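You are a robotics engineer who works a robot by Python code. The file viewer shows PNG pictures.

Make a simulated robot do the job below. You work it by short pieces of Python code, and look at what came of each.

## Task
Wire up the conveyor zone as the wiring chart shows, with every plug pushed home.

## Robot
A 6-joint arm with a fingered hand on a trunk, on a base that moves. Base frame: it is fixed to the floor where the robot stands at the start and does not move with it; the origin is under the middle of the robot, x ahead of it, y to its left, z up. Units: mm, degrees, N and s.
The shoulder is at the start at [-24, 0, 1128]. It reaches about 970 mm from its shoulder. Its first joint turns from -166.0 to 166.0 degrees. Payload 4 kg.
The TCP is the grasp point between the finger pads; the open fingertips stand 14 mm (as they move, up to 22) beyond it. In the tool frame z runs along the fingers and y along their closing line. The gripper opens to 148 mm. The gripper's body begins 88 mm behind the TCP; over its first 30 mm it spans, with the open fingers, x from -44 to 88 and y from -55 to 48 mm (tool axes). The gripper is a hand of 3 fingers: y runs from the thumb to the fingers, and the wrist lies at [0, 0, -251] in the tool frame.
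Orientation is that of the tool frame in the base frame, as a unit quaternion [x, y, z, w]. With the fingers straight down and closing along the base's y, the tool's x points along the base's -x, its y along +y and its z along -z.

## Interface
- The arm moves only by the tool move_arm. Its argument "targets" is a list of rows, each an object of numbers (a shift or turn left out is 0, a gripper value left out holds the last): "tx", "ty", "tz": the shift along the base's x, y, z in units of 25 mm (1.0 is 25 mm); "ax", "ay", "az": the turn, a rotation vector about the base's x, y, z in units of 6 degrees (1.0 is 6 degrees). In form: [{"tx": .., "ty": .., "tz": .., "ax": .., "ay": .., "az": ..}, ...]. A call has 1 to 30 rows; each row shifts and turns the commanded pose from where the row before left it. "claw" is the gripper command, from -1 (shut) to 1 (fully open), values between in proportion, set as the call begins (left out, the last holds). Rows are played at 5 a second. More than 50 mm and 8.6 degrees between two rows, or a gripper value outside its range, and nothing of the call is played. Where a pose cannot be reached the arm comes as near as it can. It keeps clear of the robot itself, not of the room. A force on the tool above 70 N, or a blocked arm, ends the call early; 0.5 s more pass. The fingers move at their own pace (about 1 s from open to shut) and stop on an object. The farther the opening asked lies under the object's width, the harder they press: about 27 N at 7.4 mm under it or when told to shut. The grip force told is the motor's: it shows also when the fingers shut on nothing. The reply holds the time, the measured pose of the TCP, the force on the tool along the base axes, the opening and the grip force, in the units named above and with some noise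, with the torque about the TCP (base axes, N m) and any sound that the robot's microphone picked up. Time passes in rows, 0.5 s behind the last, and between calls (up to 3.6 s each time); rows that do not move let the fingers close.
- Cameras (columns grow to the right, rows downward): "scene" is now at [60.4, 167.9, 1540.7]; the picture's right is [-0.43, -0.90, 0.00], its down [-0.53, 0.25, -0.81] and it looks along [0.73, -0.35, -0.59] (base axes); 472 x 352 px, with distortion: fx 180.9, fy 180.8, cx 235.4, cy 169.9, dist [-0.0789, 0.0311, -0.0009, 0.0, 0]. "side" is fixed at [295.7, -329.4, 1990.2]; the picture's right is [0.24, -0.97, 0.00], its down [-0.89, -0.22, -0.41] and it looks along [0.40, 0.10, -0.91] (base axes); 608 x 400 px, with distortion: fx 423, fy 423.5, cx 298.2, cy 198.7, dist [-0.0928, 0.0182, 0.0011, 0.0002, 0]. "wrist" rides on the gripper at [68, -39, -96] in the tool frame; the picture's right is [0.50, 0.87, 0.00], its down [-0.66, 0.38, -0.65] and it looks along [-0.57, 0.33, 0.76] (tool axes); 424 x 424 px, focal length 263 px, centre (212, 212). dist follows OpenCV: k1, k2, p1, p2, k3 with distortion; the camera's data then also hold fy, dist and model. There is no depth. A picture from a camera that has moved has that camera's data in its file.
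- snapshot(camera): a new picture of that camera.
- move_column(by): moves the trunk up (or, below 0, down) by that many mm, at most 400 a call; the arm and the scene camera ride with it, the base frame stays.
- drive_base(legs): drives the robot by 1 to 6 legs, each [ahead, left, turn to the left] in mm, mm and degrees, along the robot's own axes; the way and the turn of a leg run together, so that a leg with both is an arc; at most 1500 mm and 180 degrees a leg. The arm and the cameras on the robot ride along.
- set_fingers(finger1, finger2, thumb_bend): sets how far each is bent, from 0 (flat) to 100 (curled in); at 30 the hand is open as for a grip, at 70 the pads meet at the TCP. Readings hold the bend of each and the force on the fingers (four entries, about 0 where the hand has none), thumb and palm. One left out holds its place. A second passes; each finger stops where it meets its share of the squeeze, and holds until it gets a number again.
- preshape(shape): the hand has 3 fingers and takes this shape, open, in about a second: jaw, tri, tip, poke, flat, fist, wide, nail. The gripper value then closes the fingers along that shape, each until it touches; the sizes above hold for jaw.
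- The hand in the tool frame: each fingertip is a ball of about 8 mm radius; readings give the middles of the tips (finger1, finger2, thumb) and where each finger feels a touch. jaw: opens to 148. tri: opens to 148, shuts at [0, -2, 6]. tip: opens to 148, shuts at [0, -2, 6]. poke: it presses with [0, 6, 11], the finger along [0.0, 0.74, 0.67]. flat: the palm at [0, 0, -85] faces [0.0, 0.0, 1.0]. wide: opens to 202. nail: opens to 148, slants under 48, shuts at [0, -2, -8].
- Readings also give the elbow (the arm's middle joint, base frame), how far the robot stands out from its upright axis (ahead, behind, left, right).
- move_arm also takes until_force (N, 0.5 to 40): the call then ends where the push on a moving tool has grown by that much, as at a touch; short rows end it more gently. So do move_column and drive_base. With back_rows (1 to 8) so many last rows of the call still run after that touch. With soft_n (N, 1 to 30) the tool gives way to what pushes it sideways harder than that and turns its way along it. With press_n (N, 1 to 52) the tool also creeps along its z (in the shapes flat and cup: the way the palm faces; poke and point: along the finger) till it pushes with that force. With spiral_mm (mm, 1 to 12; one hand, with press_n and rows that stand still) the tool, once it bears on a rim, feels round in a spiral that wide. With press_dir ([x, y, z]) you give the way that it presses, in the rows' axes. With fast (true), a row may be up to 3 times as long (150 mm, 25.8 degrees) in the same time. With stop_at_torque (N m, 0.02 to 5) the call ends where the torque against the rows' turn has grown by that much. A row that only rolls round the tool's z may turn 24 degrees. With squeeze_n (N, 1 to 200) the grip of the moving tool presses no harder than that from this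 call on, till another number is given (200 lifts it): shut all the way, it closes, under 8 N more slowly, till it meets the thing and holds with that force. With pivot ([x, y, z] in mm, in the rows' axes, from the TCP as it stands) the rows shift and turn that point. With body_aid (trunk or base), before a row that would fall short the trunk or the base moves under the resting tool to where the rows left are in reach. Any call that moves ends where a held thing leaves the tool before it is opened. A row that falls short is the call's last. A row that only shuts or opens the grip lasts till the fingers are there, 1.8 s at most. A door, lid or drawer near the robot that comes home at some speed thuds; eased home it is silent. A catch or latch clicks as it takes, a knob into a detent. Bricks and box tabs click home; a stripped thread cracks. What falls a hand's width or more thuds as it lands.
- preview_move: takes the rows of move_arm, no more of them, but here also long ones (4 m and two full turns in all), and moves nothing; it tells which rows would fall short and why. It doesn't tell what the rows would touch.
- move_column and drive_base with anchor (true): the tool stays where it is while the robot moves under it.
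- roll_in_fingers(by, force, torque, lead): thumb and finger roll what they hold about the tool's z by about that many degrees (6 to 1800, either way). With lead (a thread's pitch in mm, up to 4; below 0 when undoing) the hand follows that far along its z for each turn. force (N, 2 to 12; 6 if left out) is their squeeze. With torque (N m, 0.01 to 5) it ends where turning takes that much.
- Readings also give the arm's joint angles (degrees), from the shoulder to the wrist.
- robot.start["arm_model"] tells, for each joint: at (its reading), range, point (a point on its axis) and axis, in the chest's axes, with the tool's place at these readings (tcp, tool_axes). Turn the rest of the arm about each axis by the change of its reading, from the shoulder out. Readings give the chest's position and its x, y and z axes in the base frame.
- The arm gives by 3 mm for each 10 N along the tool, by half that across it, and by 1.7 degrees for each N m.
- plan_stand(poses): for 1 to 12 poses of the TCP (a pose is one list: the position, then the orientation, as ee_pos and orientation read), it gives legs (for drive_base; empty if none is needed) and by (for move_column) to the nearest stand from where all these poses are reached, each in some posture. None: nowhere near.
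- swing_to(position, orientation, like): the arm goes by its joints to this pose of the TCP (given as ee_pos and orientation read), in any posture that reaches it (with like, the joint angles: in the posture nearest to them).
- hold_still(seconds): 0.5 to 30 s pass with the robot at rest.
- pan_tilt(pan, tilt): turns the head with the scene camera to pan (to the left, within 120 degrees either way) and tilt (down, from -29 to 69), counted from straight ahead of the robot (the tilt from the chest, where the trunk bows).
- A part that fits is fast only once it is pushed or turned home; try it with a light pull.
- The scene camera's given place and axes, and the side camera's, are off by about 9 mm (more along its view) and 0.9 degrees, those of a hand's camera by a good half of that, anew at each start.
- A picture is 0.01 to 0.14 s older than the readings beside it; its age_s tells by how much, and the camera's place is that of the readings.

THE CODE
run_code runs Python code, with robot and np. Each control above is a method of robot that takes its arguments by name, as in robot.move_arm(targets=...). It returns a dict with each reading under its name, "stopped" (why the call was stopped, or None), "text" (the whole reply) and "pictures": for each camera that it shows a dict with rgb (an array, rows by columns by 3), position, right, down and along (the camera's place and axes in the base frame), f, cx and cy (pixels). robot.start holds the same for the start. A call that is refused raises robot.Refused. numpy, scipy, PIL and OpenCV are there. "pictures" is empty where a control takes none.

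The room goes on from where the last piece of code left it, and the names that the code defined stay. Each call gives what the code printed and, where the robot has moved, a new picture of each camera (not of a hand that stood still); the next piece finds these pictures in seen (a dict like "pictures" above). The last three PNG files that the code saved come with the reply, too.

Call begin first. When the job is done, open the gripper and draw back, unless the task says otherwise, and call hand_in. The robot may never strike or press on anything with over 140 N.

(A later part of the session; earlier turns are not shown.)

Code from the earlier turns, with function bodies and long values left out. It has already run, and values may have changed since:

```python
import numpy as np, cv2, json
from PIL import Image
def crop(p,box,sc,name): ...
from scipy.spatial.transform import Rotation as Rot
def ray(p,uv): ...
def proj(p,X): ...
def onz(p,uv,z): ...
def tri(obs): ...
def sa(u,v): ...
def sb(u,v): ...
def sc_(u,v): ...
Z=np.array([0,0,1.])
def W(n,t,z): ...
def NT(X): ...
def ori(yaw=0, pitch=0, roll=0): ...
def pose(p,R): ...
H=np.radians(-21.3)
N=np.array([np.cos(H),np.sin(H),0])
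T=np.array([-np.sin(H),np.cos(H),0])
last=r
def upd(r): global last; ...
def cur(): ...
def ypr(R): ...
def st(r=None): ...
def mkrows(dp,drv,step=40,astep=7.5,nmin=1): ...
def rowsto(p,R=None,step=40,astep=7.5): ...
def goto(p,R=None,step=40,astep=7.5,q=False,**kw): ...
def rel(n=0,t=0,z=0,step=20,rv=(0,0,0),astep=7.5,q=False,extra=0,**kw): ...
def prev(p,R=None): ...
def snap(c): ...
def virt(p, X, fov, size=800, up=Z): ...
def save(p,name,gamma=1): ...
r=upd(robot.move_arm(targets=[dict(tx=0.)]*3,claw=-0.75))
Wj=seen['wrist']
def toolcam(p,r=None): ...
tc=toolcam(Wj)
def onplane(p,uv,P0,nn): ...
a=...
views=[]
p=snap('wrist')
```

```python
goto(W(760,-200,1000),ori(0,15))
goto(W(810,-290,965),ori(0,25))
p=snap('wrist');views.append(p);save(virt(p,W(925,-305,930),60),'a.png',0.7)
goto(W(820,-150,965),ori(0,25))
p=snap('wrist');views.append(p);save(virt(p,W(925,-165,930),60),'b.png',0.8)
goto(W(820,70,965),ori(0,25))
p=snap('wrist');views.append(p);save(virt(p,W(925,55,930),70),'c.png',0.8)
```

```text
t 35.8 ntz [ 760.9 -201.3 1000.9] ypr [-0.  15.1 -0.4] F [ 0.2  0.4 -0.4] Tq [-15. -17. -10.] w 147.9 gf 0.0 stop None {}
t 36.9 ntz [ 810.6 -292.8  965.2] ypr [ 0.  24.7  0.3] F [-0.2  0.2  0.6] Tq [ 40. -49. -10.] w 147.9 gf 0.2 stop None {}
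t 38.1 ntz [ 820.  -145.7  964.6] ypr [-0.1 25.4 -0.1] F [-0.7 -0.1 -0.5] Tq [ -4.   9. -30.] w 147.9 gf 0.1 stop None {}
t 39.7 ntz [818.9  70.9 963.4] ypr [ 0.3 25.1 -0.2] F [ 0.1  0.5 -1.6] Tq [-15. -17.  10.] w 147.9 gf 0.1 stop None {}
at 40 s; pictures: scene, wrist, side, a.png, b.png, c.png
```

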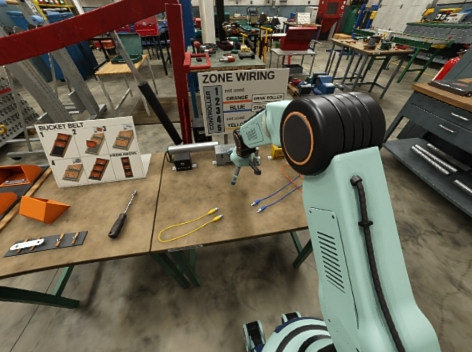

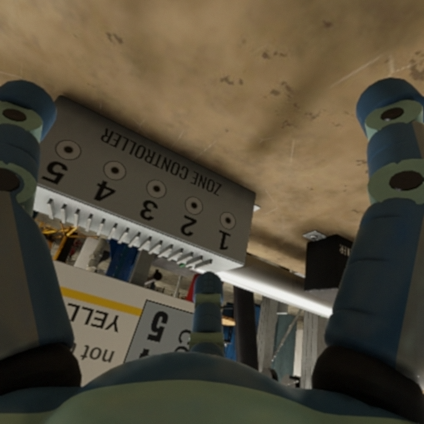

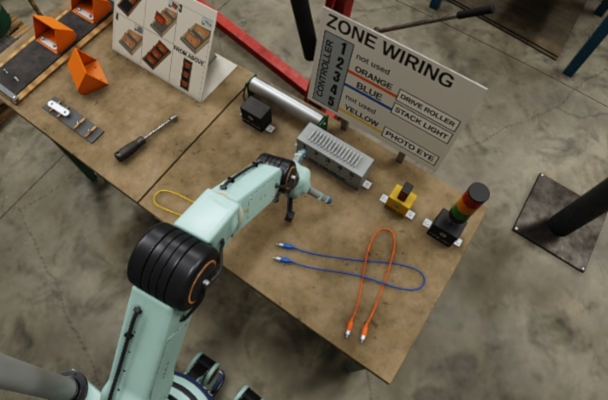

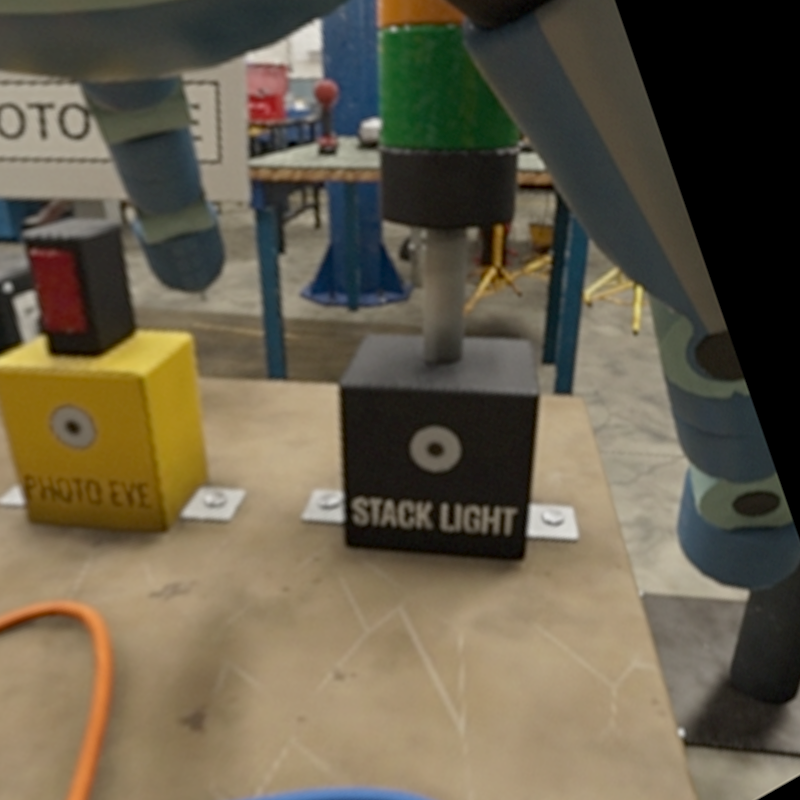

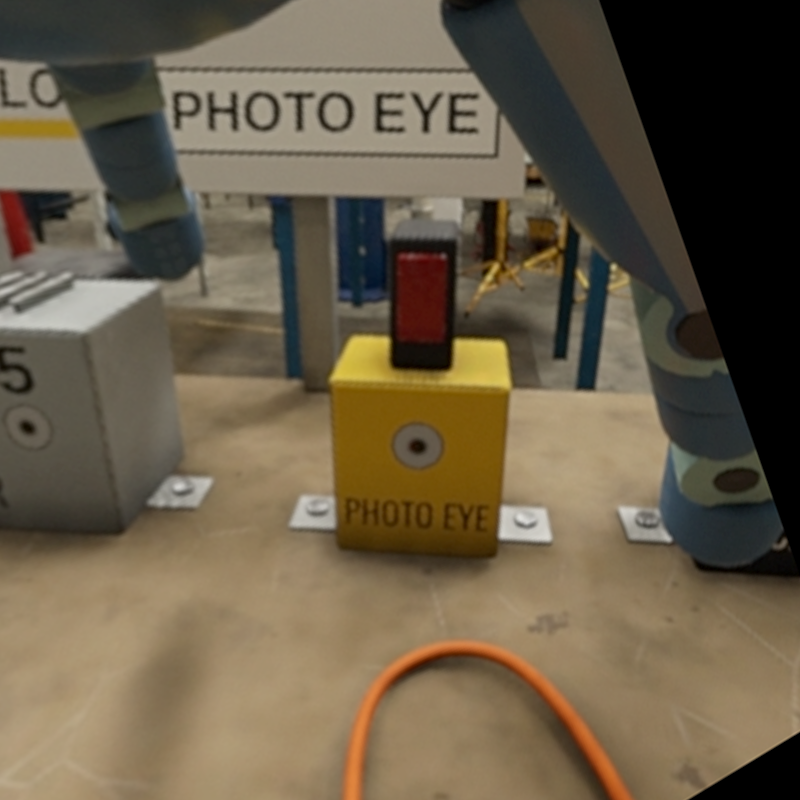

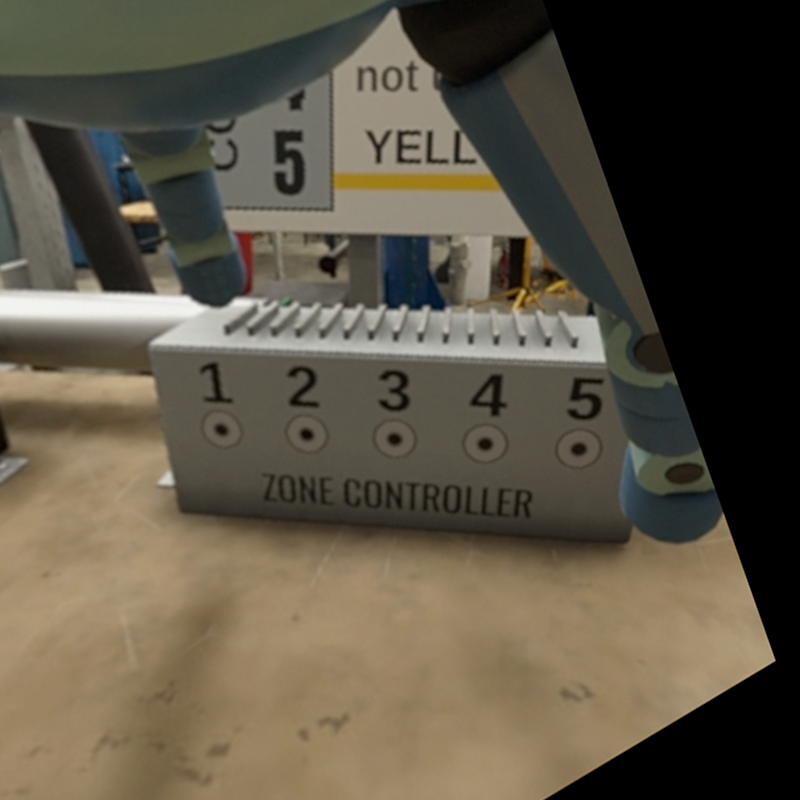

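```python
cal=[]
def look():
    upd(robot.hold_still(seconds=0.5))
    r=robot.snapshot(camera='wrist');p=dict(r['pictures']['wrist'])
    p['rd']={k:v for k,v in r.items() if k not in('pictures','text')}
    p['ee']=np.array(last['ee_pos']);p['q']=np.array(last['orientation'])
    return p
for (n,t,z,y,pi,ro) in [(820,70,965,0,25,0),(830,150,960,-25,15,0),(820,320,965,0,25,0),(830,290,950,20,15,0),(800,180,950,0,0,0),(790,180,940,50,0,0),(780,170,940,-60,0,0),(770,170,950,-130,0,0),(770,170,1000,-80,0,15),(790,130,950,-30,-5,-15),(830,20,950,10,15,0),(820,-100,960,-30,20,0)]:
    goto(W(n,t,z),ori(y,pi,ro));cal.append(look())
print(cal[0]['rd'])
for p in cal:
    R=Rot.from_quat(p['q']).inv()
    print(R.apply(p['position']-p['ee']),np.round(R.apply(p['along']),4).tolist())
save(np.vstack([np.hstack([c['rgb'] for c in cal[i*4:i*4+4]]) for i in range(3)]),'a.png')
```

```text
t 40.3 ntz [819.1  69.5 965.4] ypr [-0.3 24.5 -0. ] F [0.2 0.5 0.3] Tq [ 6. 13. 30.] w 147.9 gf 0.2 stop None {}
t 42.0 ntz [831.5 151.3 960.9] ypr [-24.8  15.4   0.6] F [-0.5  0.  -1. ] Tq [ 21.  30. -30.] w 147.9 gf 0.1 stop None {}
t 43.9 ntz [821.8 315.1 966.5] ypr [-0.3 24.6 -0.4] F [-0.8 -0.1 -0.5] Tq [-54.   0.  10.] w 147.9 gf 0.1 stop None {}
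t 45.3 ntz [828.6 294.2 948.1] ypr [20.3 15.3  0. ] F [ 0.3  0.3 -0.3] Tq [ 9.  4. 30.] w 147.9 gf 0.1 stop None {}
t 47.0 ntz [800.7 178.8 951.6] ypr [-0.4 -0.1  0.1] F [ 0.4 -0.6  0.1] Tq [-26. -42. -10.] w 147.9 gf 0.0 stop None {}
t 49.3 ntz [789.1 180.7 938.2] ypr [50.1 -0.3  0.1] F [ 0.2  0.1 -0.2] Tq [-22.   2. -30.] w 147.9 gf 0.1 stop None {}
t 53.1 ntz [780.4 168.6 939.4] ypr [-59.9   0.    0.2] F [-0.4  0.3 -0.2] Tq [-35.   8. -40.] w 147.9 gf 0.0 stop None {}
t 56.0 ntz [769.7 170.8 949.8] ypr [-130.1    0.1   -0. ] F [ 0.7 -0.6  0.9] Tq [ -6. -13. -20.] w 147.9 gf 0.1 stop None {}
t 58.4 ntz [ 770.3  172.3 1001.7] ypr [-79.7   0.2  15. ] F [ 0.4 -0.3 -0.4] Tq [  9.   4. -20.] w 147.9 gf 0.1 stop None {}
t 60.9 ntz [788.9 129.1 951.2] ypr [-30.1  -5.1 -15.1] F [0.1 0.  0.1] Tq [-41.  -5. -10.] w 147.9 gf 0.1 stop None {}
t 63.2 ntz [829.1  18.9 950.6] ypr [ 9.9 15.1  0.2] F [-0.7  0.4 -0.2] Tq [ 55. -32.   0.] w 147.9 gf 0.0 stop None {}
t 65.2 ntz [ 821.3 -100.   960.2] ypr [-29.7  20.1   0. ] F [0.4 0.1 0.3] Tq [21. 30. 30.] w 147.9 gf 0.0 stop None {}
{'stopped': None, 'taken': ''}
[ 66.7 -40.2 -95.1] [-0.5653, 0.33, 0.756]
[ 67.8 -41.2 -95.7] [-0.5663, 0.3243, 0.7577]
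[ 69.7 -39.  -94.8] [-0.5666, 0.3305, 0.7549]
[ 67.1 -40.4 -96.7] [-0.5645, 0.3301, 0.7566]
[ 66.9 -39.2 -95.7] [-0.567, 0.3261, 0.7564]
[ 68.6 -41.1 -97.3] [-0.565, 0.3272, 0.7574]
[ 68.4 -39.2 -95.9] [-0.5662, 0.3262, 0.7569]
[ 67.7 -38.9 -96.6] [-0.566, 0.3288, 0.756]
[ 65.8 -39.8 -96.3] [-0.5657, 0.3261, 0.7574]
[ 67.5 -40.5 -96.3] [-0.567, 0.3263, 0.7563]
[ 68.3 -40.5 -97.9] [-0.5674, 0.326, 0.7561]
[ 65.5 -39.4 -97.8] [-0.566, 0.3261, 0.7572]
at 66 s; pictures: scene, wrist, side, a.png
```

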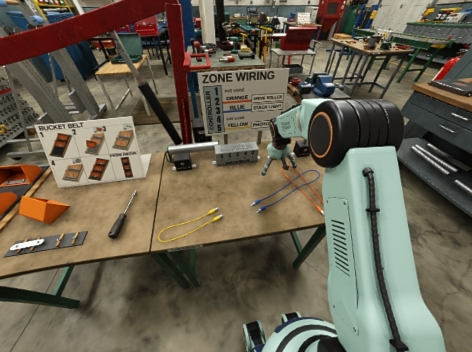

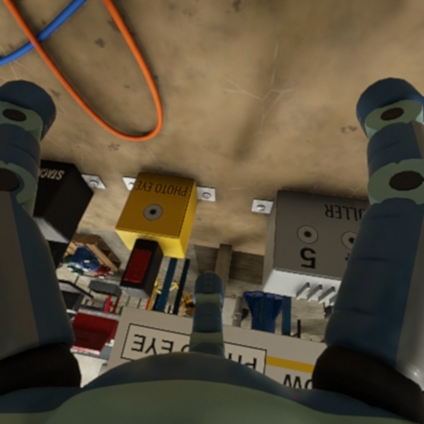

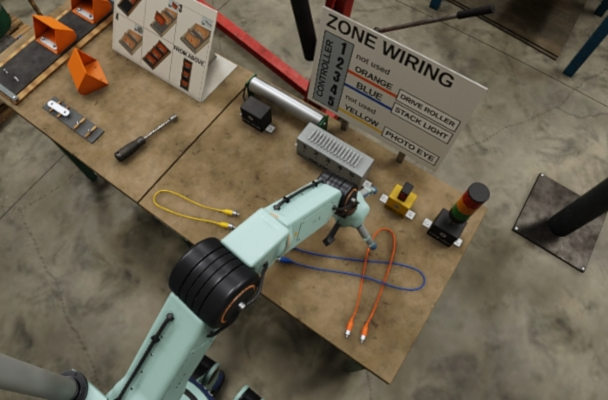

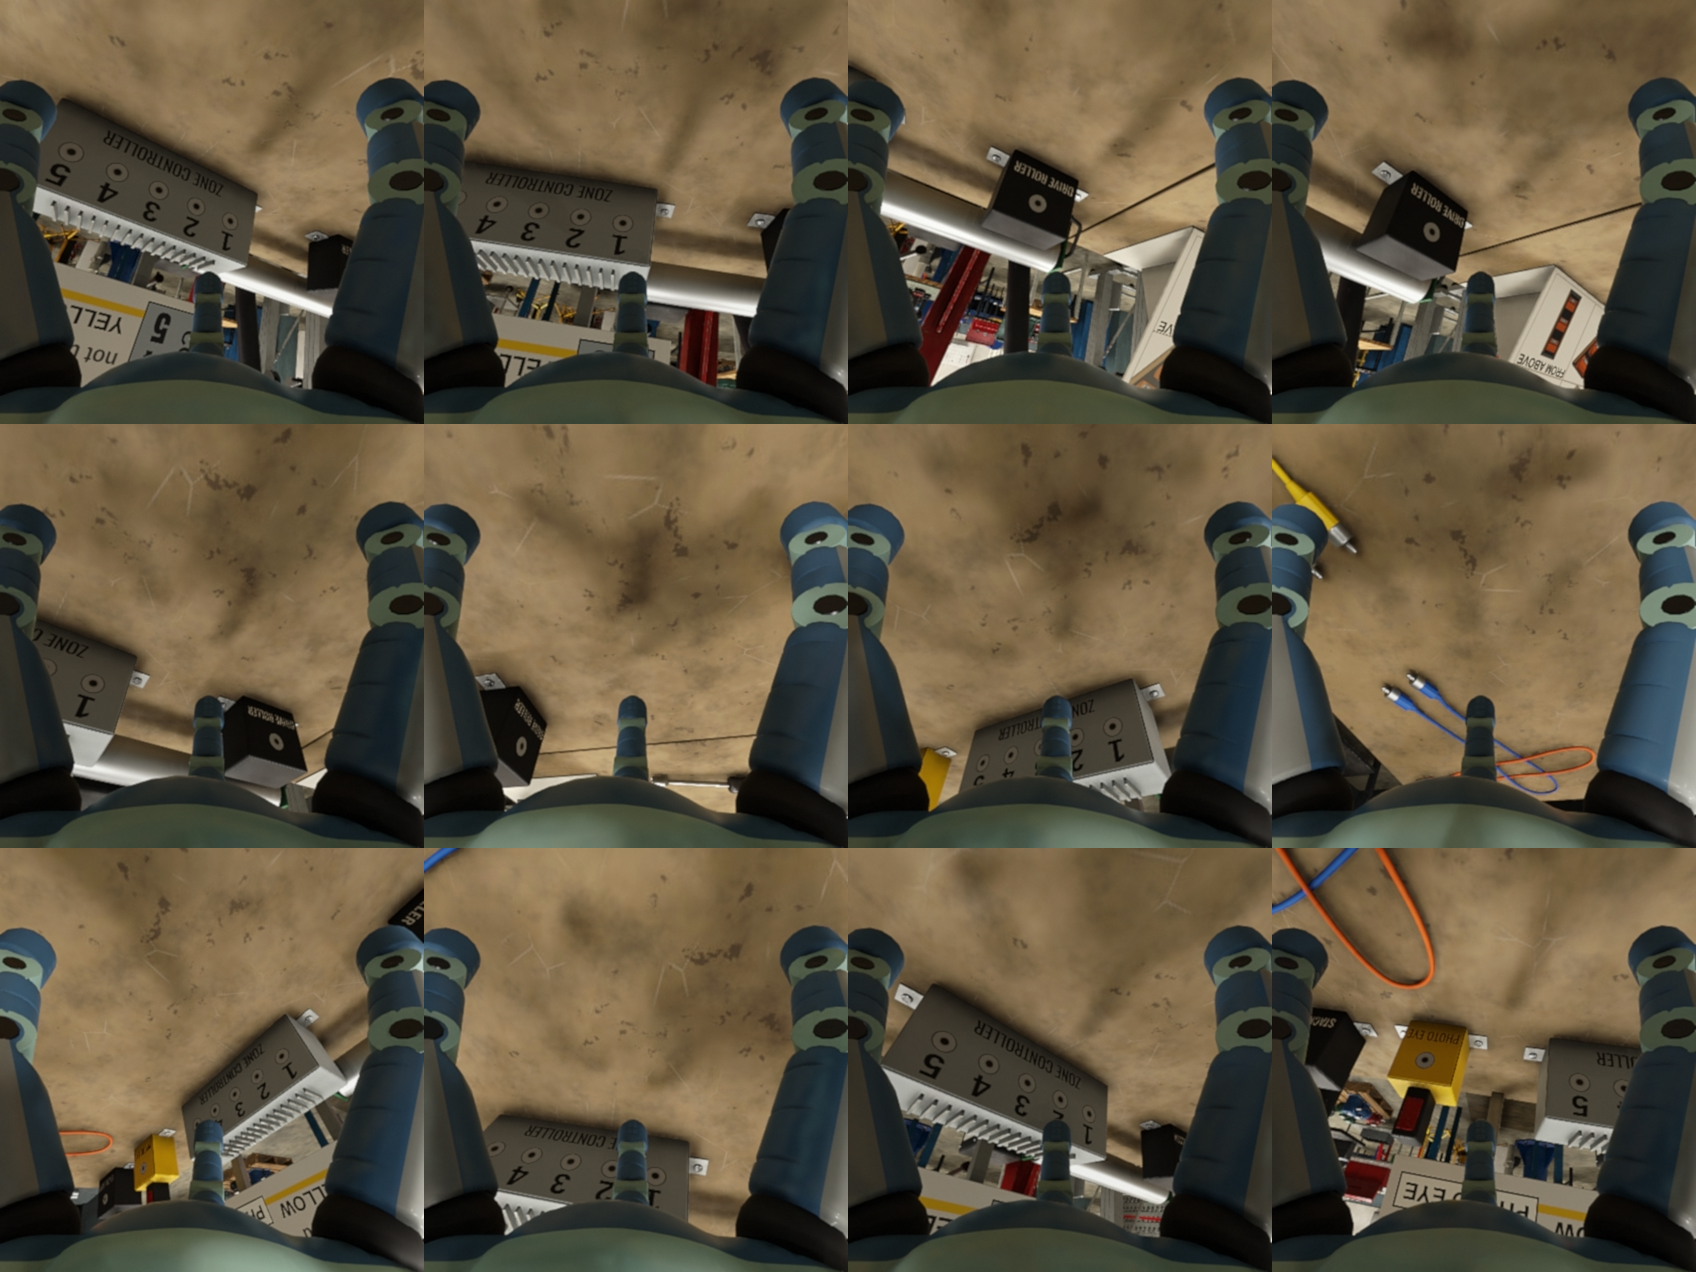

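```python
for i in range(8):
    r=upd(robot.hold_still(seconds=0.5));a=snap('wrist');b=snap('wrist')
    print(r['time_s'],NT(np.array(r['ee_pos'])),NT(np.array(r['chest position'])),NT(a['position']),NT(b['position']), np.round(cv2.phaseCorrelate(cv2.cvtColor(cal[-1]['rgb'],7)[20:270,60:320].astype(np.float32),cv2.cvtColor(a['rgb'],7)[20:270,60:320].astype(np.float32))[0],2).tolist())
hm=np.zeros((424,424),np.uint8);cv2.fillPoly(hm,[np.array([[0,0],[423,0],[423,70],[350,75],[350,200],[325,260],[190,260],[70,260],[62,75],[0,70]])],255)
def top(p,c,half,res=0.5,z=875,mask=None):
    g=np.arange(-half,half,res);u,v=np.meshgrid(g,g)
    P=(c[0]-v)[...,None]*N+(c[1]-u)[...,None]*T+z*Z
    m=proj(p,P.reshape(-1,3)).reshape(len(g),len(g),2).astype(np.float32)
    ok=((P-p['position'])@p['along'])>10
    im=cv2.remap(p['rgb'],m[...,0],m[...,1],cv2.INTER_CUBIC);im[~ok]=0
    if mask is None:return im
    mk=cv2.remap(mask,m[...,0],m[...,1],cv2.INTER_NEAREST);mk[~ok]=0
    mk[(P@N)>890]=0
    return im,mk,m
tops=[top(p,(780,150),250,0.6,mask=hm) for p in cal[:11]]
def hp(im):
    g=cv2.cvtColor(im,7).astype(np.float32);return cv2.GaussianBlur(g,(0,0),1)/(cv2.GaussianBlur(g,(0,0),8)+5)
G=[hp(t[0]) for t in tops];MK=[cv2.erode(t[1],np.ones((61,61))) for t in tops]
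matches=[]
for i in range(11):
    c=cv2.goodFeaturesToTrack(G[i],40,0.05,20,mask=MK[i],blockSize=9)
    if c is None:continue
    for x,y in c[:,0].astype(int):
        if min(x,y)<50 or max(x,y)>780:continue
        for j in range(11):
            if j==i or not MK[j][y,x]:continue
            R_=cv2.matchTemplate(G[j][y-45:y+46,x-45:x+46],G[i][y-18:y+19,x-18:x+19],cv2.TM_CCOEFF_NORMED)
            _,mx,_,(a,b)=cv2.minMaxLoc(R_)
            if mx<0.75 or not(0<a<54 and 0<b<54):continue
            da=.5*(R_[b,a-1]-R_[b,a+1])/(R_[b,a-1]-2*mx+R_[b,a+1]);db=.5*(R_[b-1,a]-R_[b+1,a])/(R_[b-1,a]-2*mx+R_[b+1,a])
            uvj=cv2.getRectSubPix(tops[j][2][...,0].copy(),(1,1),(x+a-27+da,y+b-27+db))[0,0],cv2.getRectSubPix(tops[j][2][...,1].copy(),(1,1),(x+a-27+da,y+b-27+db))[0,0]
            matches.append((i,j,*tops[i][2][y,x],*uvj))
matches=np.array(matches);print(len(matches),np.bincount(matches[:,0].astype(int)))
```

```text
66.2 [821.5 -99.5 960.1] [ 132.4    1.1 1130.8] [ 719.2  -87.  1029.4] [ 719.2  -87.  1029.4] [-0.18, 0.04]
66.7 [821.5 -99.5 960.1] [ 132.4    1.1 1130.8] [ 719.2  -87.  1029.4] [ 719.2  -87.  1029.4] [-0.17, 0.02]
67.2 [821.5 -99.5 960.1] [ 132.4    1.1 1130.8] [ 719.2  -87.  1029.4] [ 719.2  -87.  1029.4] [-0.2, 0.02]
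67.8 [821.4 -99.4 960.1] [ 132.4    1.1 1130.8] [ 719.2  -87.  1029.4] [ 719.2  -87.  1029.4] [-0.2, 0.01]
68.3 [821.5 -99.5 960.1] [ 132.4    1.1 1130.8] [ 719.2  -87.  1029.4] [ 719.2  -87.  1029.4] [-0.18, 0.01]
68.8 [821.4 -99.4 960.1] [ 132.4    1.1 1130.8] [ 719.2  -87.  1029.4] [ 719.2  -87.  1029.4] [-0.19, 0.04]
69.3 [821.5 -99.5 960.1] [ 132.4    1.1 1130.8] [ 719.2  -87.  1029.4] [ 719.2  -87.  1029.4] [-0.18, 0.02]
69.8 [821.4 -99.4 960.1] [ 132.4    1.1 1130.8] [ 719.2  -87.  1029.4] [ 719.2  -87.  1029.4] [-0.21, 0.04]
609 [ 17  56  19  15  91  61  86  69 104  86   5]
at 70 s; pictures: scene, wrist, side
```

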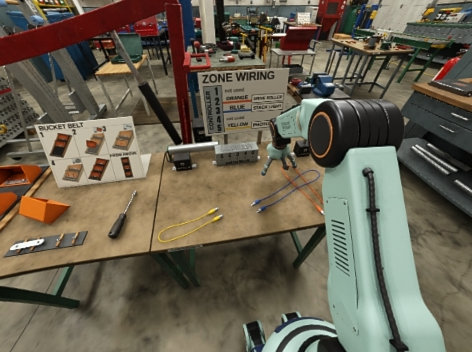

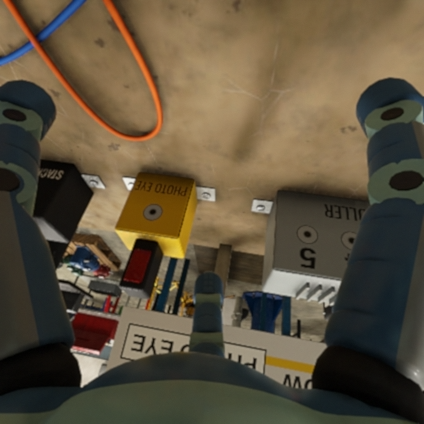

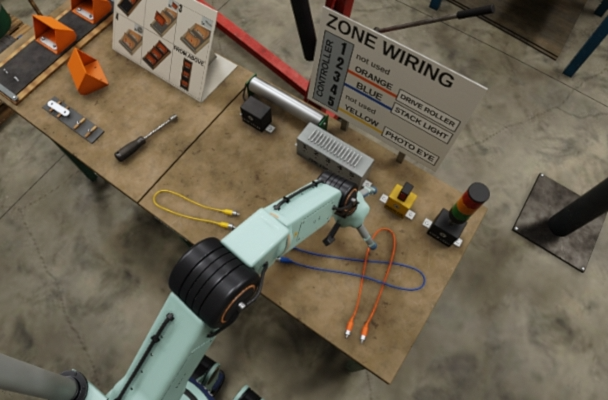

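```python
from scipy.optimize import least_squares
Rc0=Rot.from_matrix(np.array([[.5,.866,0],[-.657,.379,-.652],[-.5655,.3265,.757]]).T);pc0=np.array([68,-39.3,-96.])
def camR(p): return Rot.from_matrix(np.array([p['right'],p['down'],p['along']]).T)
def basepose(p,mode):
    if mode==0: return np.array(p['position']),camR(p)
    R=Rot.from_quat(p['q']);return p['ee']+R.apply(pc0),R*Rc0
def rs(x,mode,per=False):
    P=[];Rm=[]
    for k,p in enumerate(cal[:11]):
        o,R=basepose(p,mode);o=o+R.apply(x[:3]);R=R*Rot.from_rotvec(x[3:6],degrees=True)
        if per:o=o+x[8+6*k:11+6*k];R=Rot.from_rotvec(x[11+6*k:14+6*k],degrees=True)*R
        P.append(o);Rm.append(R.as_matrix())
    P=np.array(P);Rm=np.array(Rm);out=[]
    for ci,cu in((0,2),(1,4)):
        I=matches[:,ci].astype(int);f=262.6*(1+x[7]/100)
        d=np.einsum('nij,nj->ni',Rm[I],np.c_[(matches[:,cu:cu+2]-211.5)/f,np.ones(len(I))])
        out.append(P[I]+d*((875+x[6]-P[I][:,2])/d[:,2])[:,None])
    e=(out[0]-out[1])[:,:2].ravel()
    if per: return np.r_[e,x[7]*100,(x[8:].reshape(-1,6)*[.7,.7,.7,4,4,4]).ravel()]
    return np.r_[e,x[7]*100]
for mode in(0,1):
    o=least_squares(rs,np.zeros(8),args=(mode,),loss='soft_l1',f_scale=1);print(mode,np.round(o.x,2).tolist(),np.median(abs(o.fun)),np.median(abs(rs(np.zeros(8),mode))))
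    o=least_squares(rs,np.r_[o.x,np.zeros(66)],args=(mode,True),loss='soft_l1',f_scale=.7);print(mode,np.round(o.x[:8],2).tolist(),np.median(abs(o.fun)),np.round(o.x[8:].reshape(-1,6).std(0),2).tolist())
    globals()['sol%d'%mode]=o.x
```

```text
0 [4.5, 3.75, -5.63, 0.17, -0.6, 0.16, -15.94, -0.0] 0.4446221016391121 5.045342637485987
0 [3.66, 4.9, -6.64, 0.2, -0.3, -0.05, -14.31, 0.0] 0.06249099238604572 [0.49, 0.39, 0.35, 0.03, 0.04, 0.05]
1 [4.72, 2.96, -6.41, -0.46, -0.64, -0.04, -12.52, 0.0] 0.6603568729388769 4.875600041931307
1 [3.7, 4.79, -6.61, 0.1, -0.45, 0.13, -14.02, 0.0] 0.06436152441074228 [0.39, 0.81, 0.55, 0.05, 0.03, 0.07]
at 70 s; pictures: none, as the robot has not moved
```

```python
goto(W(780,130,930),ori(0,0),claw=-0.7)
goto(W(780,130,895),ori(0,0))
r=rel(z=-30,step=2,until_force=2.5)
print(r['text'])
r=upd(robot.hold_still(seconds=1));st();print(r['fingertips'],r['finger forces'])
p=look();tch=p
save(cv2.resize(p['rgb'],None,fx=2,fy=2,interpolation=cv2.INTER_CUBIC),'a.png')
```

```text
t 71.5 ntz [779.5 128.7 932.5] ypr [-0.  -0.1 -0.5] F [ 0.6  0.3 -0.9] Tq [ -2. -22.  10.] w 55.6 gf 0.0 stop None {}
t 72.4 ntz [781.2 127.9 894.4] ypr [-0.   0.1  0.2] F [ 0.6 -0.3  0.8] Tq [  5. -41. -60.] w 22.0 gf 0.0 stop None {}
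t 75.0 ntz [780.5 130.3 876.2] ypr [-0.   0.1  0.2] F [0.7 0.5 0.5] Tq [-17.  15.  20.] w 21.7 gf 0.0 stop stopped in row 11: the force on the tool changed by as much as was asked; the commanded pose now lies on the row's line, as far along as the tool got {}
time_s: 75.0
ee_pos: [774.5, -162.1, 876.2]
orientation: [0.185, 0.983, 0.002, 0.001]
contact_force: [0.8, 0.2, 0.5]
torque: [-0.01, 0.02, 0.02]
gripper_width: 21.7
gripper_force: 0.0
shape: jaw
bend: [64.0, 64.0, 64.0]
finger forces: [0.0, 0.2, 0.1, 0.0, 0.3, 0.1]
fingertips: [[16.3, 8.3, 6.0], [-15.4, 8.9, 6.5], [-0.5, -19.1, 5.6]]
joint angles: [-11.5, 49.0, 0.0, 70.7, -1.7, 53.0, -77.1]
elbow: [478.6, -114.6, 1303.7]
joints allow a turn about the tool's z of: [250.0, -90.0]
trunk travel left (down, up): [-277.0, 40.0]
robot x, y, heading: [172.0, -68.3, -20.7]
stands out: [652.0, 277.0, 347.0, 260.0]
chest position: [123.6, -47.1, 1130.8]
chest axes: [[0.9263, -0.3535, -0.1301], [0.3565, 0.9343, 0.0], [0.1216, -0.0464, 0.9915]]
head pan, tilt: [-9.9, 45.1]
stopped in row 11: the force on the tool changed by as much as was asked; the commanded pose now lies on the row's line, as far along as the tool got
t 76.0 ntz [780.5 130.3 876.2] ypr [-0.   0.1  0.2] F [-0.3  0.2  0.6] Tq [  9.   4. -30.] w 21.7 gf 0.0 stop None {}
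[[16.3, 8.3, 6.0], [-15.4, 8.9, 6.5], [-0.5, -19.1, 5.6]] [0.1, 0.1, 0.1, 0.0, 0.3, 0.0]
at 77 s; pictures: scene, wrist, side, a.png
```

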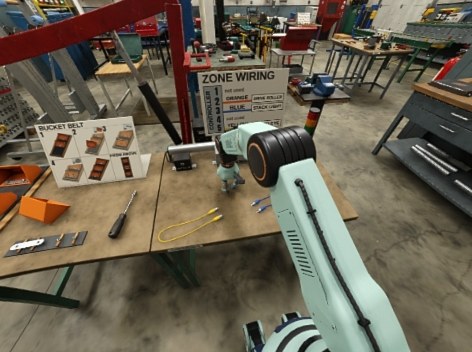

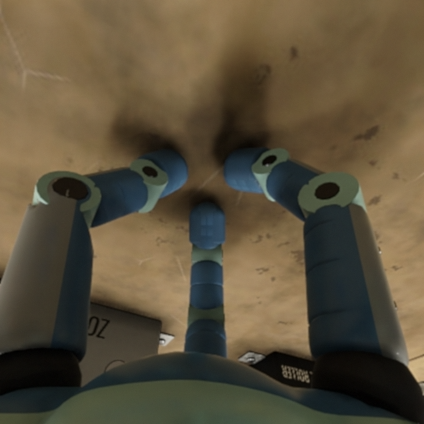

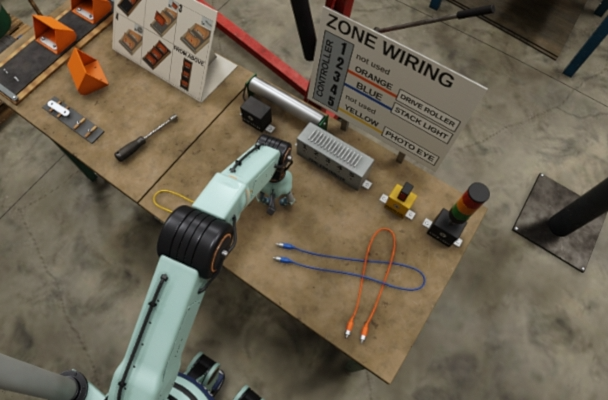

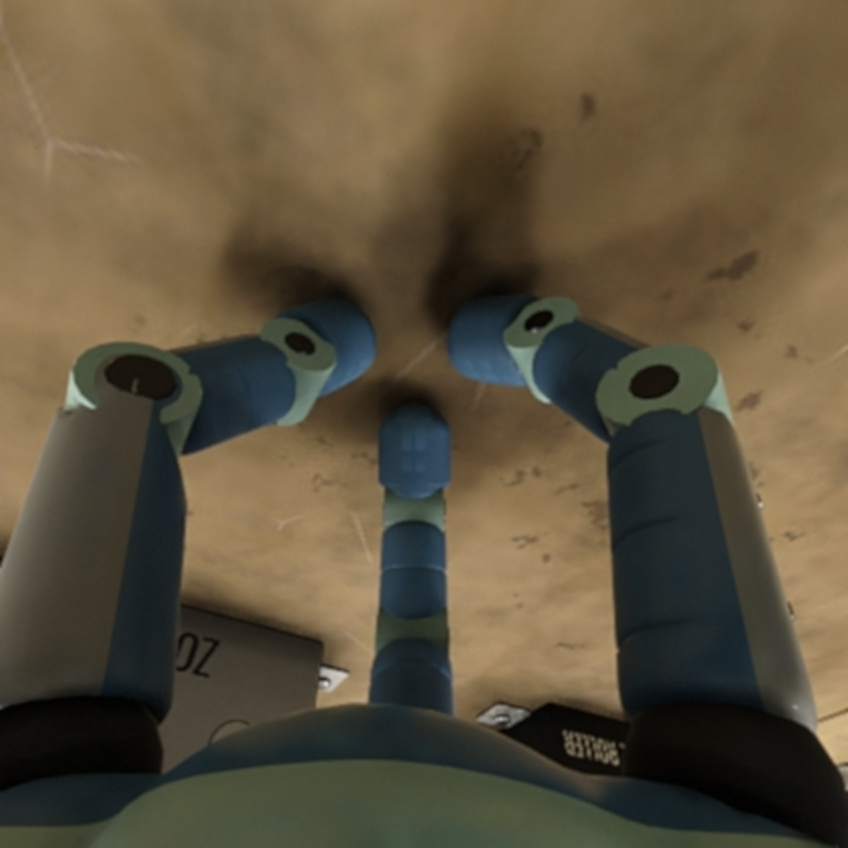

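```python
rel(z=60)
ZT=861.3
XC=sol0[:6].copy()
def fix(p):
    if p.get('fixed'):return p
    q=dict(p);R=camR(p);q['position']=p['position']+R.apply(XC[:3]);M=(R*Rot.from_rotvec(XC[3:],degrees=True)).as_matrix()
    q['right'],q['down'],q['along']=M.T;q['cx']=q['cy']=211.5;q['fixed']=True;return q
def tcam(p):
    q=dict(p);q['position']=pc0+Rc0.apply(sol1[:3]);M=(Rc0*Rot.from_rotvec(sol1[3:6],degrees=True)).as_matrix()
    q['right'],q['down'],q['along']=M.T;q['cx']=q['cy']=211.5;q['fixed']=True;return q
tc=tcam(tch);print(tc['position'],proj(tc,np.array([[16.3,8.3,6],[-15.4,8.9,6.5],[-.5,-19.1,5.6]]))*2+.5)
for az,sg,uvs in((30,-1,[(654,381),(539,321),(490,342)]),(-90,1,[(139,376),(300,343),(338,340)])):
    a=np.radians(az);nn=np.array([-np.sin(a),np.cos(a),0]);e=np.array([np.cos(a),np.sin(a),0])
    for uv,off in zip(uvs,(8,7.5,0)):
        X=onplane(tc,np.array(uv)/2-.25,nn*off*sg,nn);print(az,uv,'r %.1f z %.1f'%(X@e,X[2]))
def blob(p,uv,rad=4):
    g=cv2.GaussianBlur(cv2.cvtColor(p['rgb'],7).astype(np.float32),(0,0),1.2)
    x,y=np.round(uv).astype(int);w=g[y-rad:y+rad+1,x-rad:x+rad+1];b,a=np.unravel_index(w.argmin(),w.shape);x+=a-rad;y+=b-rad
    return np.array([x+.5*(g[y,x-1]-g[y,x+1])/(g[y,x-1]-2*g[y,x]+g[y,x+1]),y+.5*(g[y-1,x]-g[y+1,x])/(g[y-1,x]-2*g[y,x]+g[y+1,x])])
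def ob(i,u,v): return (fix(cal[i]),blob(cal[i],(u-424*(i%4),v-424*(i//4)),3))
O={'1':[ob(0,230,221),ob(1,622,223),ob(4,93,683),ob(6,1113,726),ob(8,282,1056),ob(9,656,1176),ob(10,1089,1114)],
'2':[ob(0,196,207),ob(1,580,217),ob(8,257,1076),ob(10,1061,1099)],
'3':[ob(0,158,190),ob(1,539,210),ob(8,235,1094),ob(9,571,1162),ob(10,1027,1083)],
'4':[ob(0,117,172),ob(1,497,204),ob(6,1010,755),ob(9,532,1155),ob(10,989,1064)],
'5':[ob(0,71,151),ob(6,981,763),ob(10,944,1041),ob(11,1580,1081)],
'drive':[ob(2,1037,203),ob(3,1431,232),ob(4,277,742),ob(5,521,745)],
'eye':[ob(11,1425,1060),(fix(views[1]),blob(views[1],(154,312))),(fix(views[3]),blob(views[3],proj(virt(views[3],W(925,-165,930),60),[0,0,0])*0+proj(views[3],onplane(virt(views[3],W(925,-165,930),60),(417,445),925*N,N))))]}
SK={}
for k,o in O.items():
    X,e=tri(o);SK[k]=X;print(k,NT(X),e)
v=virt(views[2],W(925,-305,930),60)
for uv in((435,449),(73,427)):
    uv=proj(views[2],onplane(v,uv,925*N,N));print(NT(onz(fix(views[2]),blob(views[2],uv,3),SK['3'][2])))
save(cv2.resize(top(fix(views[0]),(590,-245),60,0.15,z=ZT+7.5),None,fx=1,fy=1),'a.png')
```

```text
t 77.5 ntz [779.5 129.8 935.9] ypr [-0.   0.1  0.2] F [-0.1 -0.1 -0.4] Tq [ -2. -22.   0.] w 21.7 gf 0.0 stop None {}
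[  70.4  -36.4 -104.1] [[475.1 345.1]
 [414.5 429.1]
 [344.2 349.4]]
30 (654, 381) r 49.0 z -38.6
30 (539, 321) r 35.3 z -7.4
30 (490, 342) r 21.8 z 5.9
-90 (139, 376) r 51.4 z -38.5
-90 (300, 343) r 30.3 z -11.6
-90 (338, 340) r 21.2 z 7.5
1 [935.7 140.7 910.5] [0.3 0.7 0.8 0.4 0.4 0.6 0.4]
2 [935.2 100.5 910.6] [0.2 0.3 0.1 0.4]
3 [935.5  60.6 910.5] [0.4 0.6 0.2 0.6 0.4]
4 [935.2  20.6 910.6] [0.6 0.6 0.1 0.4 0.4]
5 [935.2 -19.  910.8] [0.6 0.4 0.6 1. ]
drive [936.5 340.6 910.6] [1.2 0.9 0.5 0.1]
eye [ 936.  -168.5  910.4] [0.9 1.2 0.6]
[ 934.7 -314.4  910.5]
[ 934.4 -170.1  910.5]
at 78 s; pictures: scene, wrist, side, a.png
```

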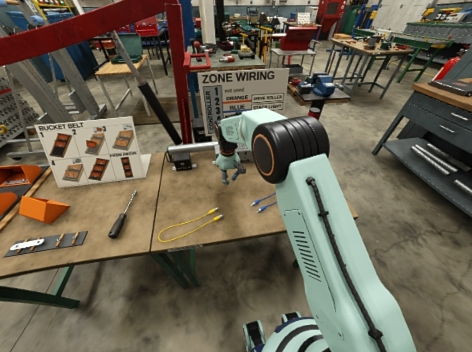

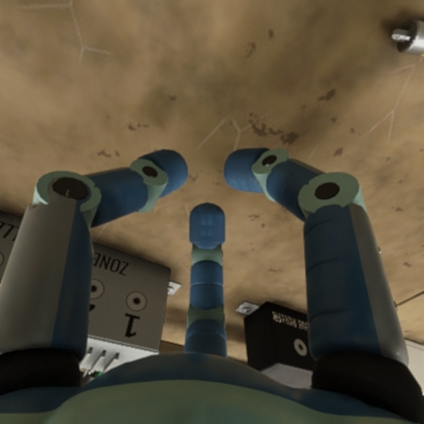

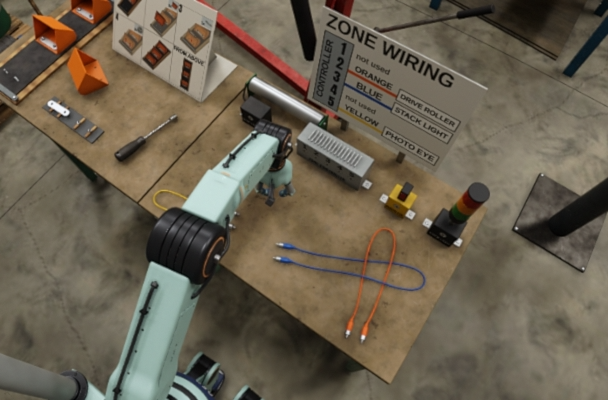

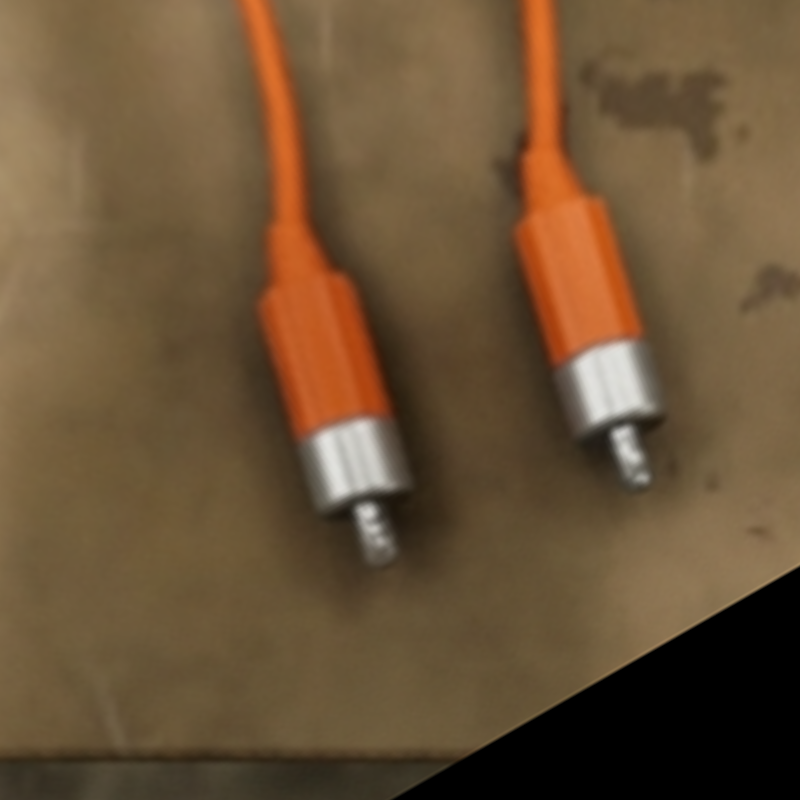

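```python
goto(W(760,130,980),ori(0,0))
ims=[]
for f in[(0,50,50),(15,50,50),(60,50,50),(66,50,50),(70,50,50),(75,50,50),(80,50,50),(90,50,50),(100,50,50),(100,64,64)]:
    r=upd(robot.set_fingers(finger1=f[0],finger2=f[1],thumb_bend=f[2]));r=upd(robot.hold_still(seconds=0.5));print(f,r['bend'],r['fingertips'],r['finger forces'])
    if f[0] in(0,75,80,90,100):ims.append(snap('wrist')['rgb'])
save(np.vstack([np.hstack(ims[:3]),np.hstack(ims[3:])]),'a.png')
r=upd(robot.set_fingers(finger2=45,thumb_bend=45))
upd(robot.preshape(shape='nail'));r=upd(robot.move_arm(targets=[dict(tx=0.)]*3,claw=-0.85));print(r['bend'],r['fingertips'])
for f in[(55,50),(66,55)]:
    r=upd(robot.set_fingers(finger2=f[0],thumb_bend=f[1]));r=upd(robot.hold_still(seconds=0.5));print(f,r['shape'],r['bend'],r['fingertips'],r['finger forces'])
```

```text
t 78.4 ntz [760.1 131.  980.7] ypr [-0.   0.1  0.2] F [-0.5  0.   0.4] Tq [ 20. -24. -20.] w 21.7 gf 0.1 stop None {}
(0, 50, 50) [7.0, 50.0, 50.0] [[91.8, 53.7, -9.2], [-37.6, 22.2, 5.7], [-0.2, -44.9, 6.4]] [0.0, 0.0, 0.1, 0.0, 0.0, 0.0]
(15, 50, 50) [15.0, 50.0, 44.0] [[86.1, 49.8, -3.9], [-37.6, 22.2, 5.7], [-0.2, -45.3, 5.7]] [0.1, 0.1, 0.0, 0.1, 0.0, 0.0]
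(60, 50, 50) [57.0, 50.0, 51.0] [[26.6, 15.2, 8.7], [-37.6, 22.2, 5.7], [-0.2, -45.3, 5.7]] [0.0, 0.0, 0.0, 0.0, 0.1, 0.1]
(66, 50, 50) [66.0, 50.0, 51.0] [[13.8, 8.6, 5.9], [-37.6, 22.2, 5.7], [-0.2, -45.3, 5.7]] [0.0, 0.0, 0.0, 0.0, 0.0, 0.0]
(70, 50, 50) [70.0, 50.0, 51.0] [[6.6, 4.0, 5.8], [-37.6, 22.2, 5.7], [-0.2, -45.3, 5.7]] [0.0, 0.1, 0.0, 0.1, 0.0, 0.1]
(75, 50, 50) [75.0, 50.0, 51.0] [[0.0, -1.4, 0.4], [-37.6, 22.2, 5.7], [-0.2, -45.3, 5.7]] [0.1, 0.0, 0.0, 0.1, 0.1, 0.1]
(80, 50, 50) [80.0, 50.0, 51.0] [[-7.0, -4.5, -8.7], [-37.6, 22.2, 5.7], [-0.2, -45.3, 5.7]] [0.0, 0.1, 0.0, 0.1, 0.1, 0.0]
(90, 50, 50) [90.0, 50.0, 38.0] [[-16.4, -8.8, -26.0], [-37.6, 22.2, 5.7], [0.1, -37.5, 0.9]] [0.0, 0.0, 0.0, 0.0, 0.0, 0.1]
(100, 50, 50) [100.0, 50.0, 42.0] [[-18.3, -10.5, -45.1], [-37.6, 22.2, 5.7], [-0.2, -34.2, -1.9]] [0.0, 0.0, 0.0, 0.1, 0.0, 0.0]
(100, 64, 64) [100.0, 64.0, 65.0] [[-18.3, -10.5, -45.1], [-17.0, 10.3, 6.3], [0.0, -11.9, -0.3]] [0.0, 0.0, 0.0, 0.0, 0.1, 0.0]
[72.0, 73.0, 60.0] [[11.2, 6.2, -7.8], [-11.3, 5.9, -9.3], [-0.7, -13.4, -8.3]]
(55, 50) fingers [72.0, 55.0, 50.0] [[11.9, 6.5, -8.8], [-30.8, 17.6, 5.5], [0.3, -42.1, 4.6]] [0.1, 0.0, 0.1, 0.1, 0.0, 0.1]
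(66, 55) fingers [72.0, 66.0, 55.0] [[11.9, 6.5, -8.8], [-14.5, 7.4, 6.7], [0.0, -36.3, 5.6]] [0.1, 0.0, 0.0, 0.0, 0.0, 0.0]
at 103 s; pictures: scene, wrist, side, a.png
```

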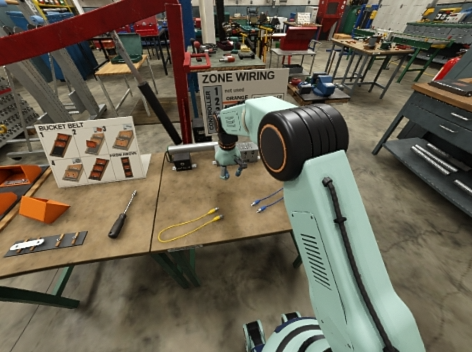

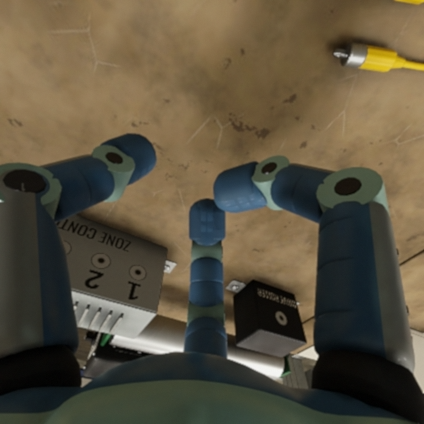

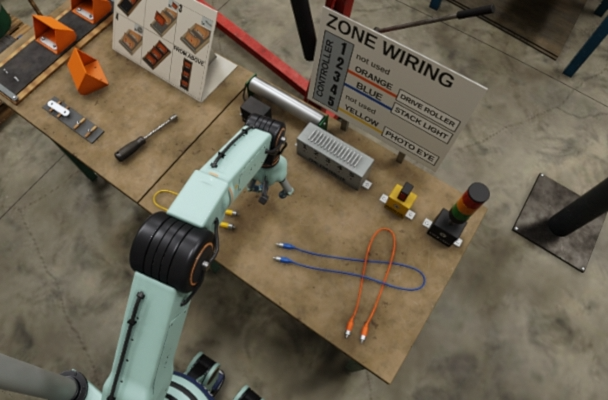

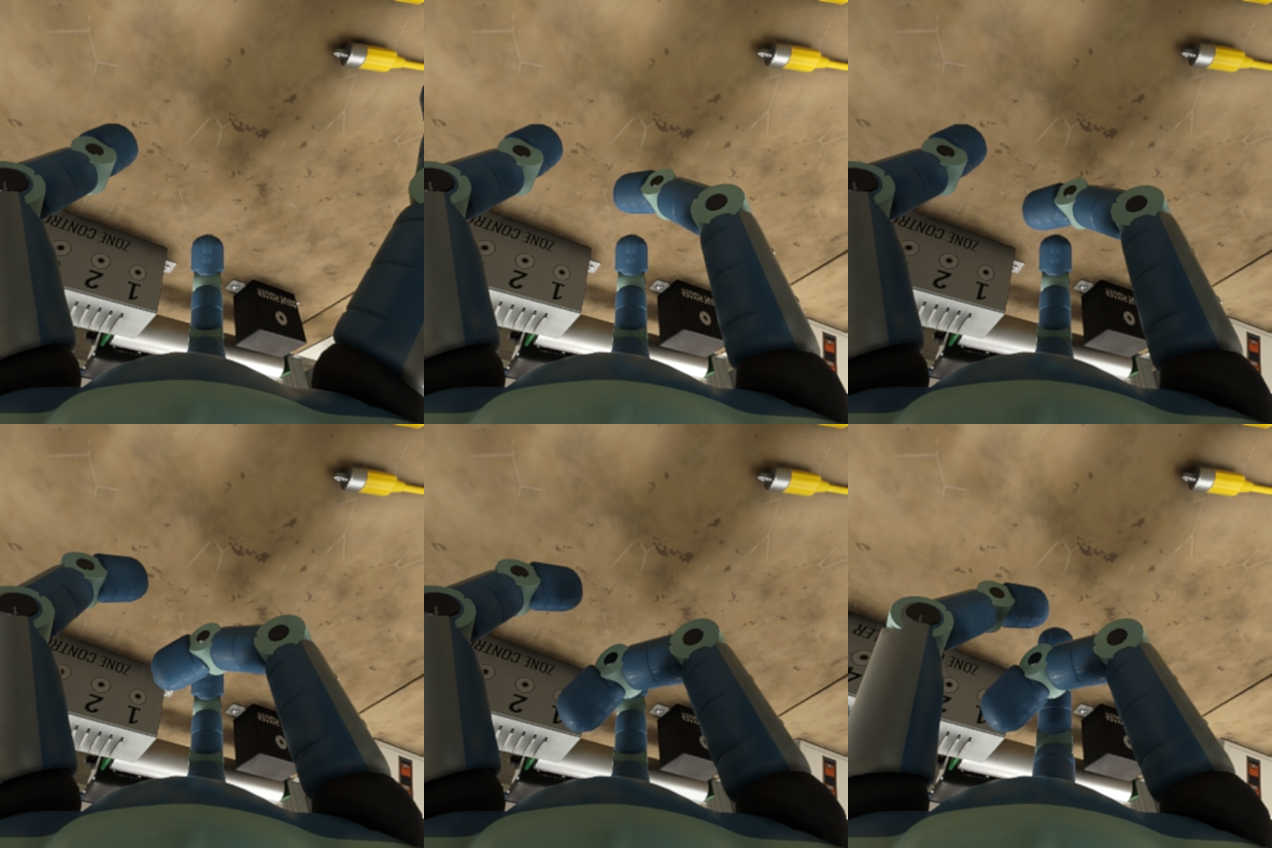

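```python
upd(robot.preshape(shape='jaw'))
def fing(q=False,**k):
    r=upd(robot.set_fingers(**k));r=upd(robot.hold_still(seconds=0.5))
    f=np.array(r['fingertips'])
    if not q:print(k,r['bend'],r['fingertips'],'d %.1f'%np.linalg.norm(f[0]-f[2]),r['finger forces'],r['gripper_force'])
    return r
fing(finger1=50,thumb_bend=45)
fing(finger2=100)
ims=[]
for a,b in[(55,52),(60,56),(62,58),(64,60),(66,62),(68,66)]:
    fing(finger1=a,thumb_bend=b);ims.append(snap('wrist')['rgb'])
save(np.vstack([np.hstack(ims[:3]),np.hstack(ims[3:])]),'a.png')
fing(finger1=58,thumb_bend=54)
```

```text
{'finger1': 50, 'thumb_bend': 45} [50.0, 30.0, 43.0] [[39.1, 23.5, 5.6], [-71.4, 40.8, 6.0], [-0.7, -54.9, 6.4]] d 87.9 [0.0, 0.1, 0.1, 0.0, 0.0, 0.1] 0.1
{'finger2': 100} [50.0, 77.0, 45.0] [[39.1, 23.5, 5.6], [2.8, -1.3, -5.8], [-0.7, -54.9, 6.4]] d 87.9 [0.1, 0.1, 0.0, 0.1, 0.0, 0.1] 0.1
{'finger1': 55, 'thumb_bend': 52} [55.0, 100.0, 42.0] [[30.7, 17.5, 5.3], [18.3, -9.7, -45.6], [-0.5, -30.6, -0.9]] d 57.7 [0.0, 0.1, 0.1, 0.0, 0.0, 0.0] 0.1
{'finger1': 60, 'thumb_bend': 56} [60.0, 100.0, 58.0] [[23.2, 12.4, 6.8], [18.3, -9.7, -45.6], [-0.5, -25.3, -0.8]] d 45.2 [0.0, 0.1, 0.0, 0.0, 0.1, 0.1] 0.1
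{'finger1': 62, 'thumb_bend': 58} [62.0, 100.0, 58.0] [[20.0, 10.5, 6.2], [18.3, -9.7, -45.6], [0.4, -24.0, -0.8]] d 40.3 [0.1, 0.0, 0.0, 0.0, 0.0, 0.1] 0.0
{'finger1': 64, 'thumb_bend': 60} [64.0, 100.0, 61.0] [[17.0, 9.7, 5.7], [18.3, -9.7, -45.6], [0.3, -19.1, -0.3]] d 33.8 [0.0, 0.0, 0.0, 0.0, 0.1, 0.1] 0.0
{'finger1': 66, 'thumb_bend': 62} [66.0, 100.0, 63.0] [[12.7, 8.2, 5.6], [18.3, -9.7, -45.6], [-0.4, -15.7, -1.0]] d 28.0 [0.1, 0.0, 0.1, 0.1, 0.0, 0.0] 0.0
{'finger1': 68, 'thumb_bend': 66} [68.0, 100.0, 67.0] [[9.5, 6.1, 6.1], [18.3, -9.7, -45.6], [-0.2, -9.2, 0.8]] d 18.9 [0.1, 0.0, 0.1, 0.1, 0.0, 0.0] 0.0
{'finger1': 58, 'thumb_bend': 54} [57.0, 100.0, 56.0] [[28.2, 16.0, 6.2], [18.3, -9.7, -45.6], [0.1, -27.7, -1.0]] d 52.5 [0.1, 0.0, 0.1, 0.0, 0.0, 0.1] 0.0
at 117 s; pictures: scene, wrist, side, a.png
```

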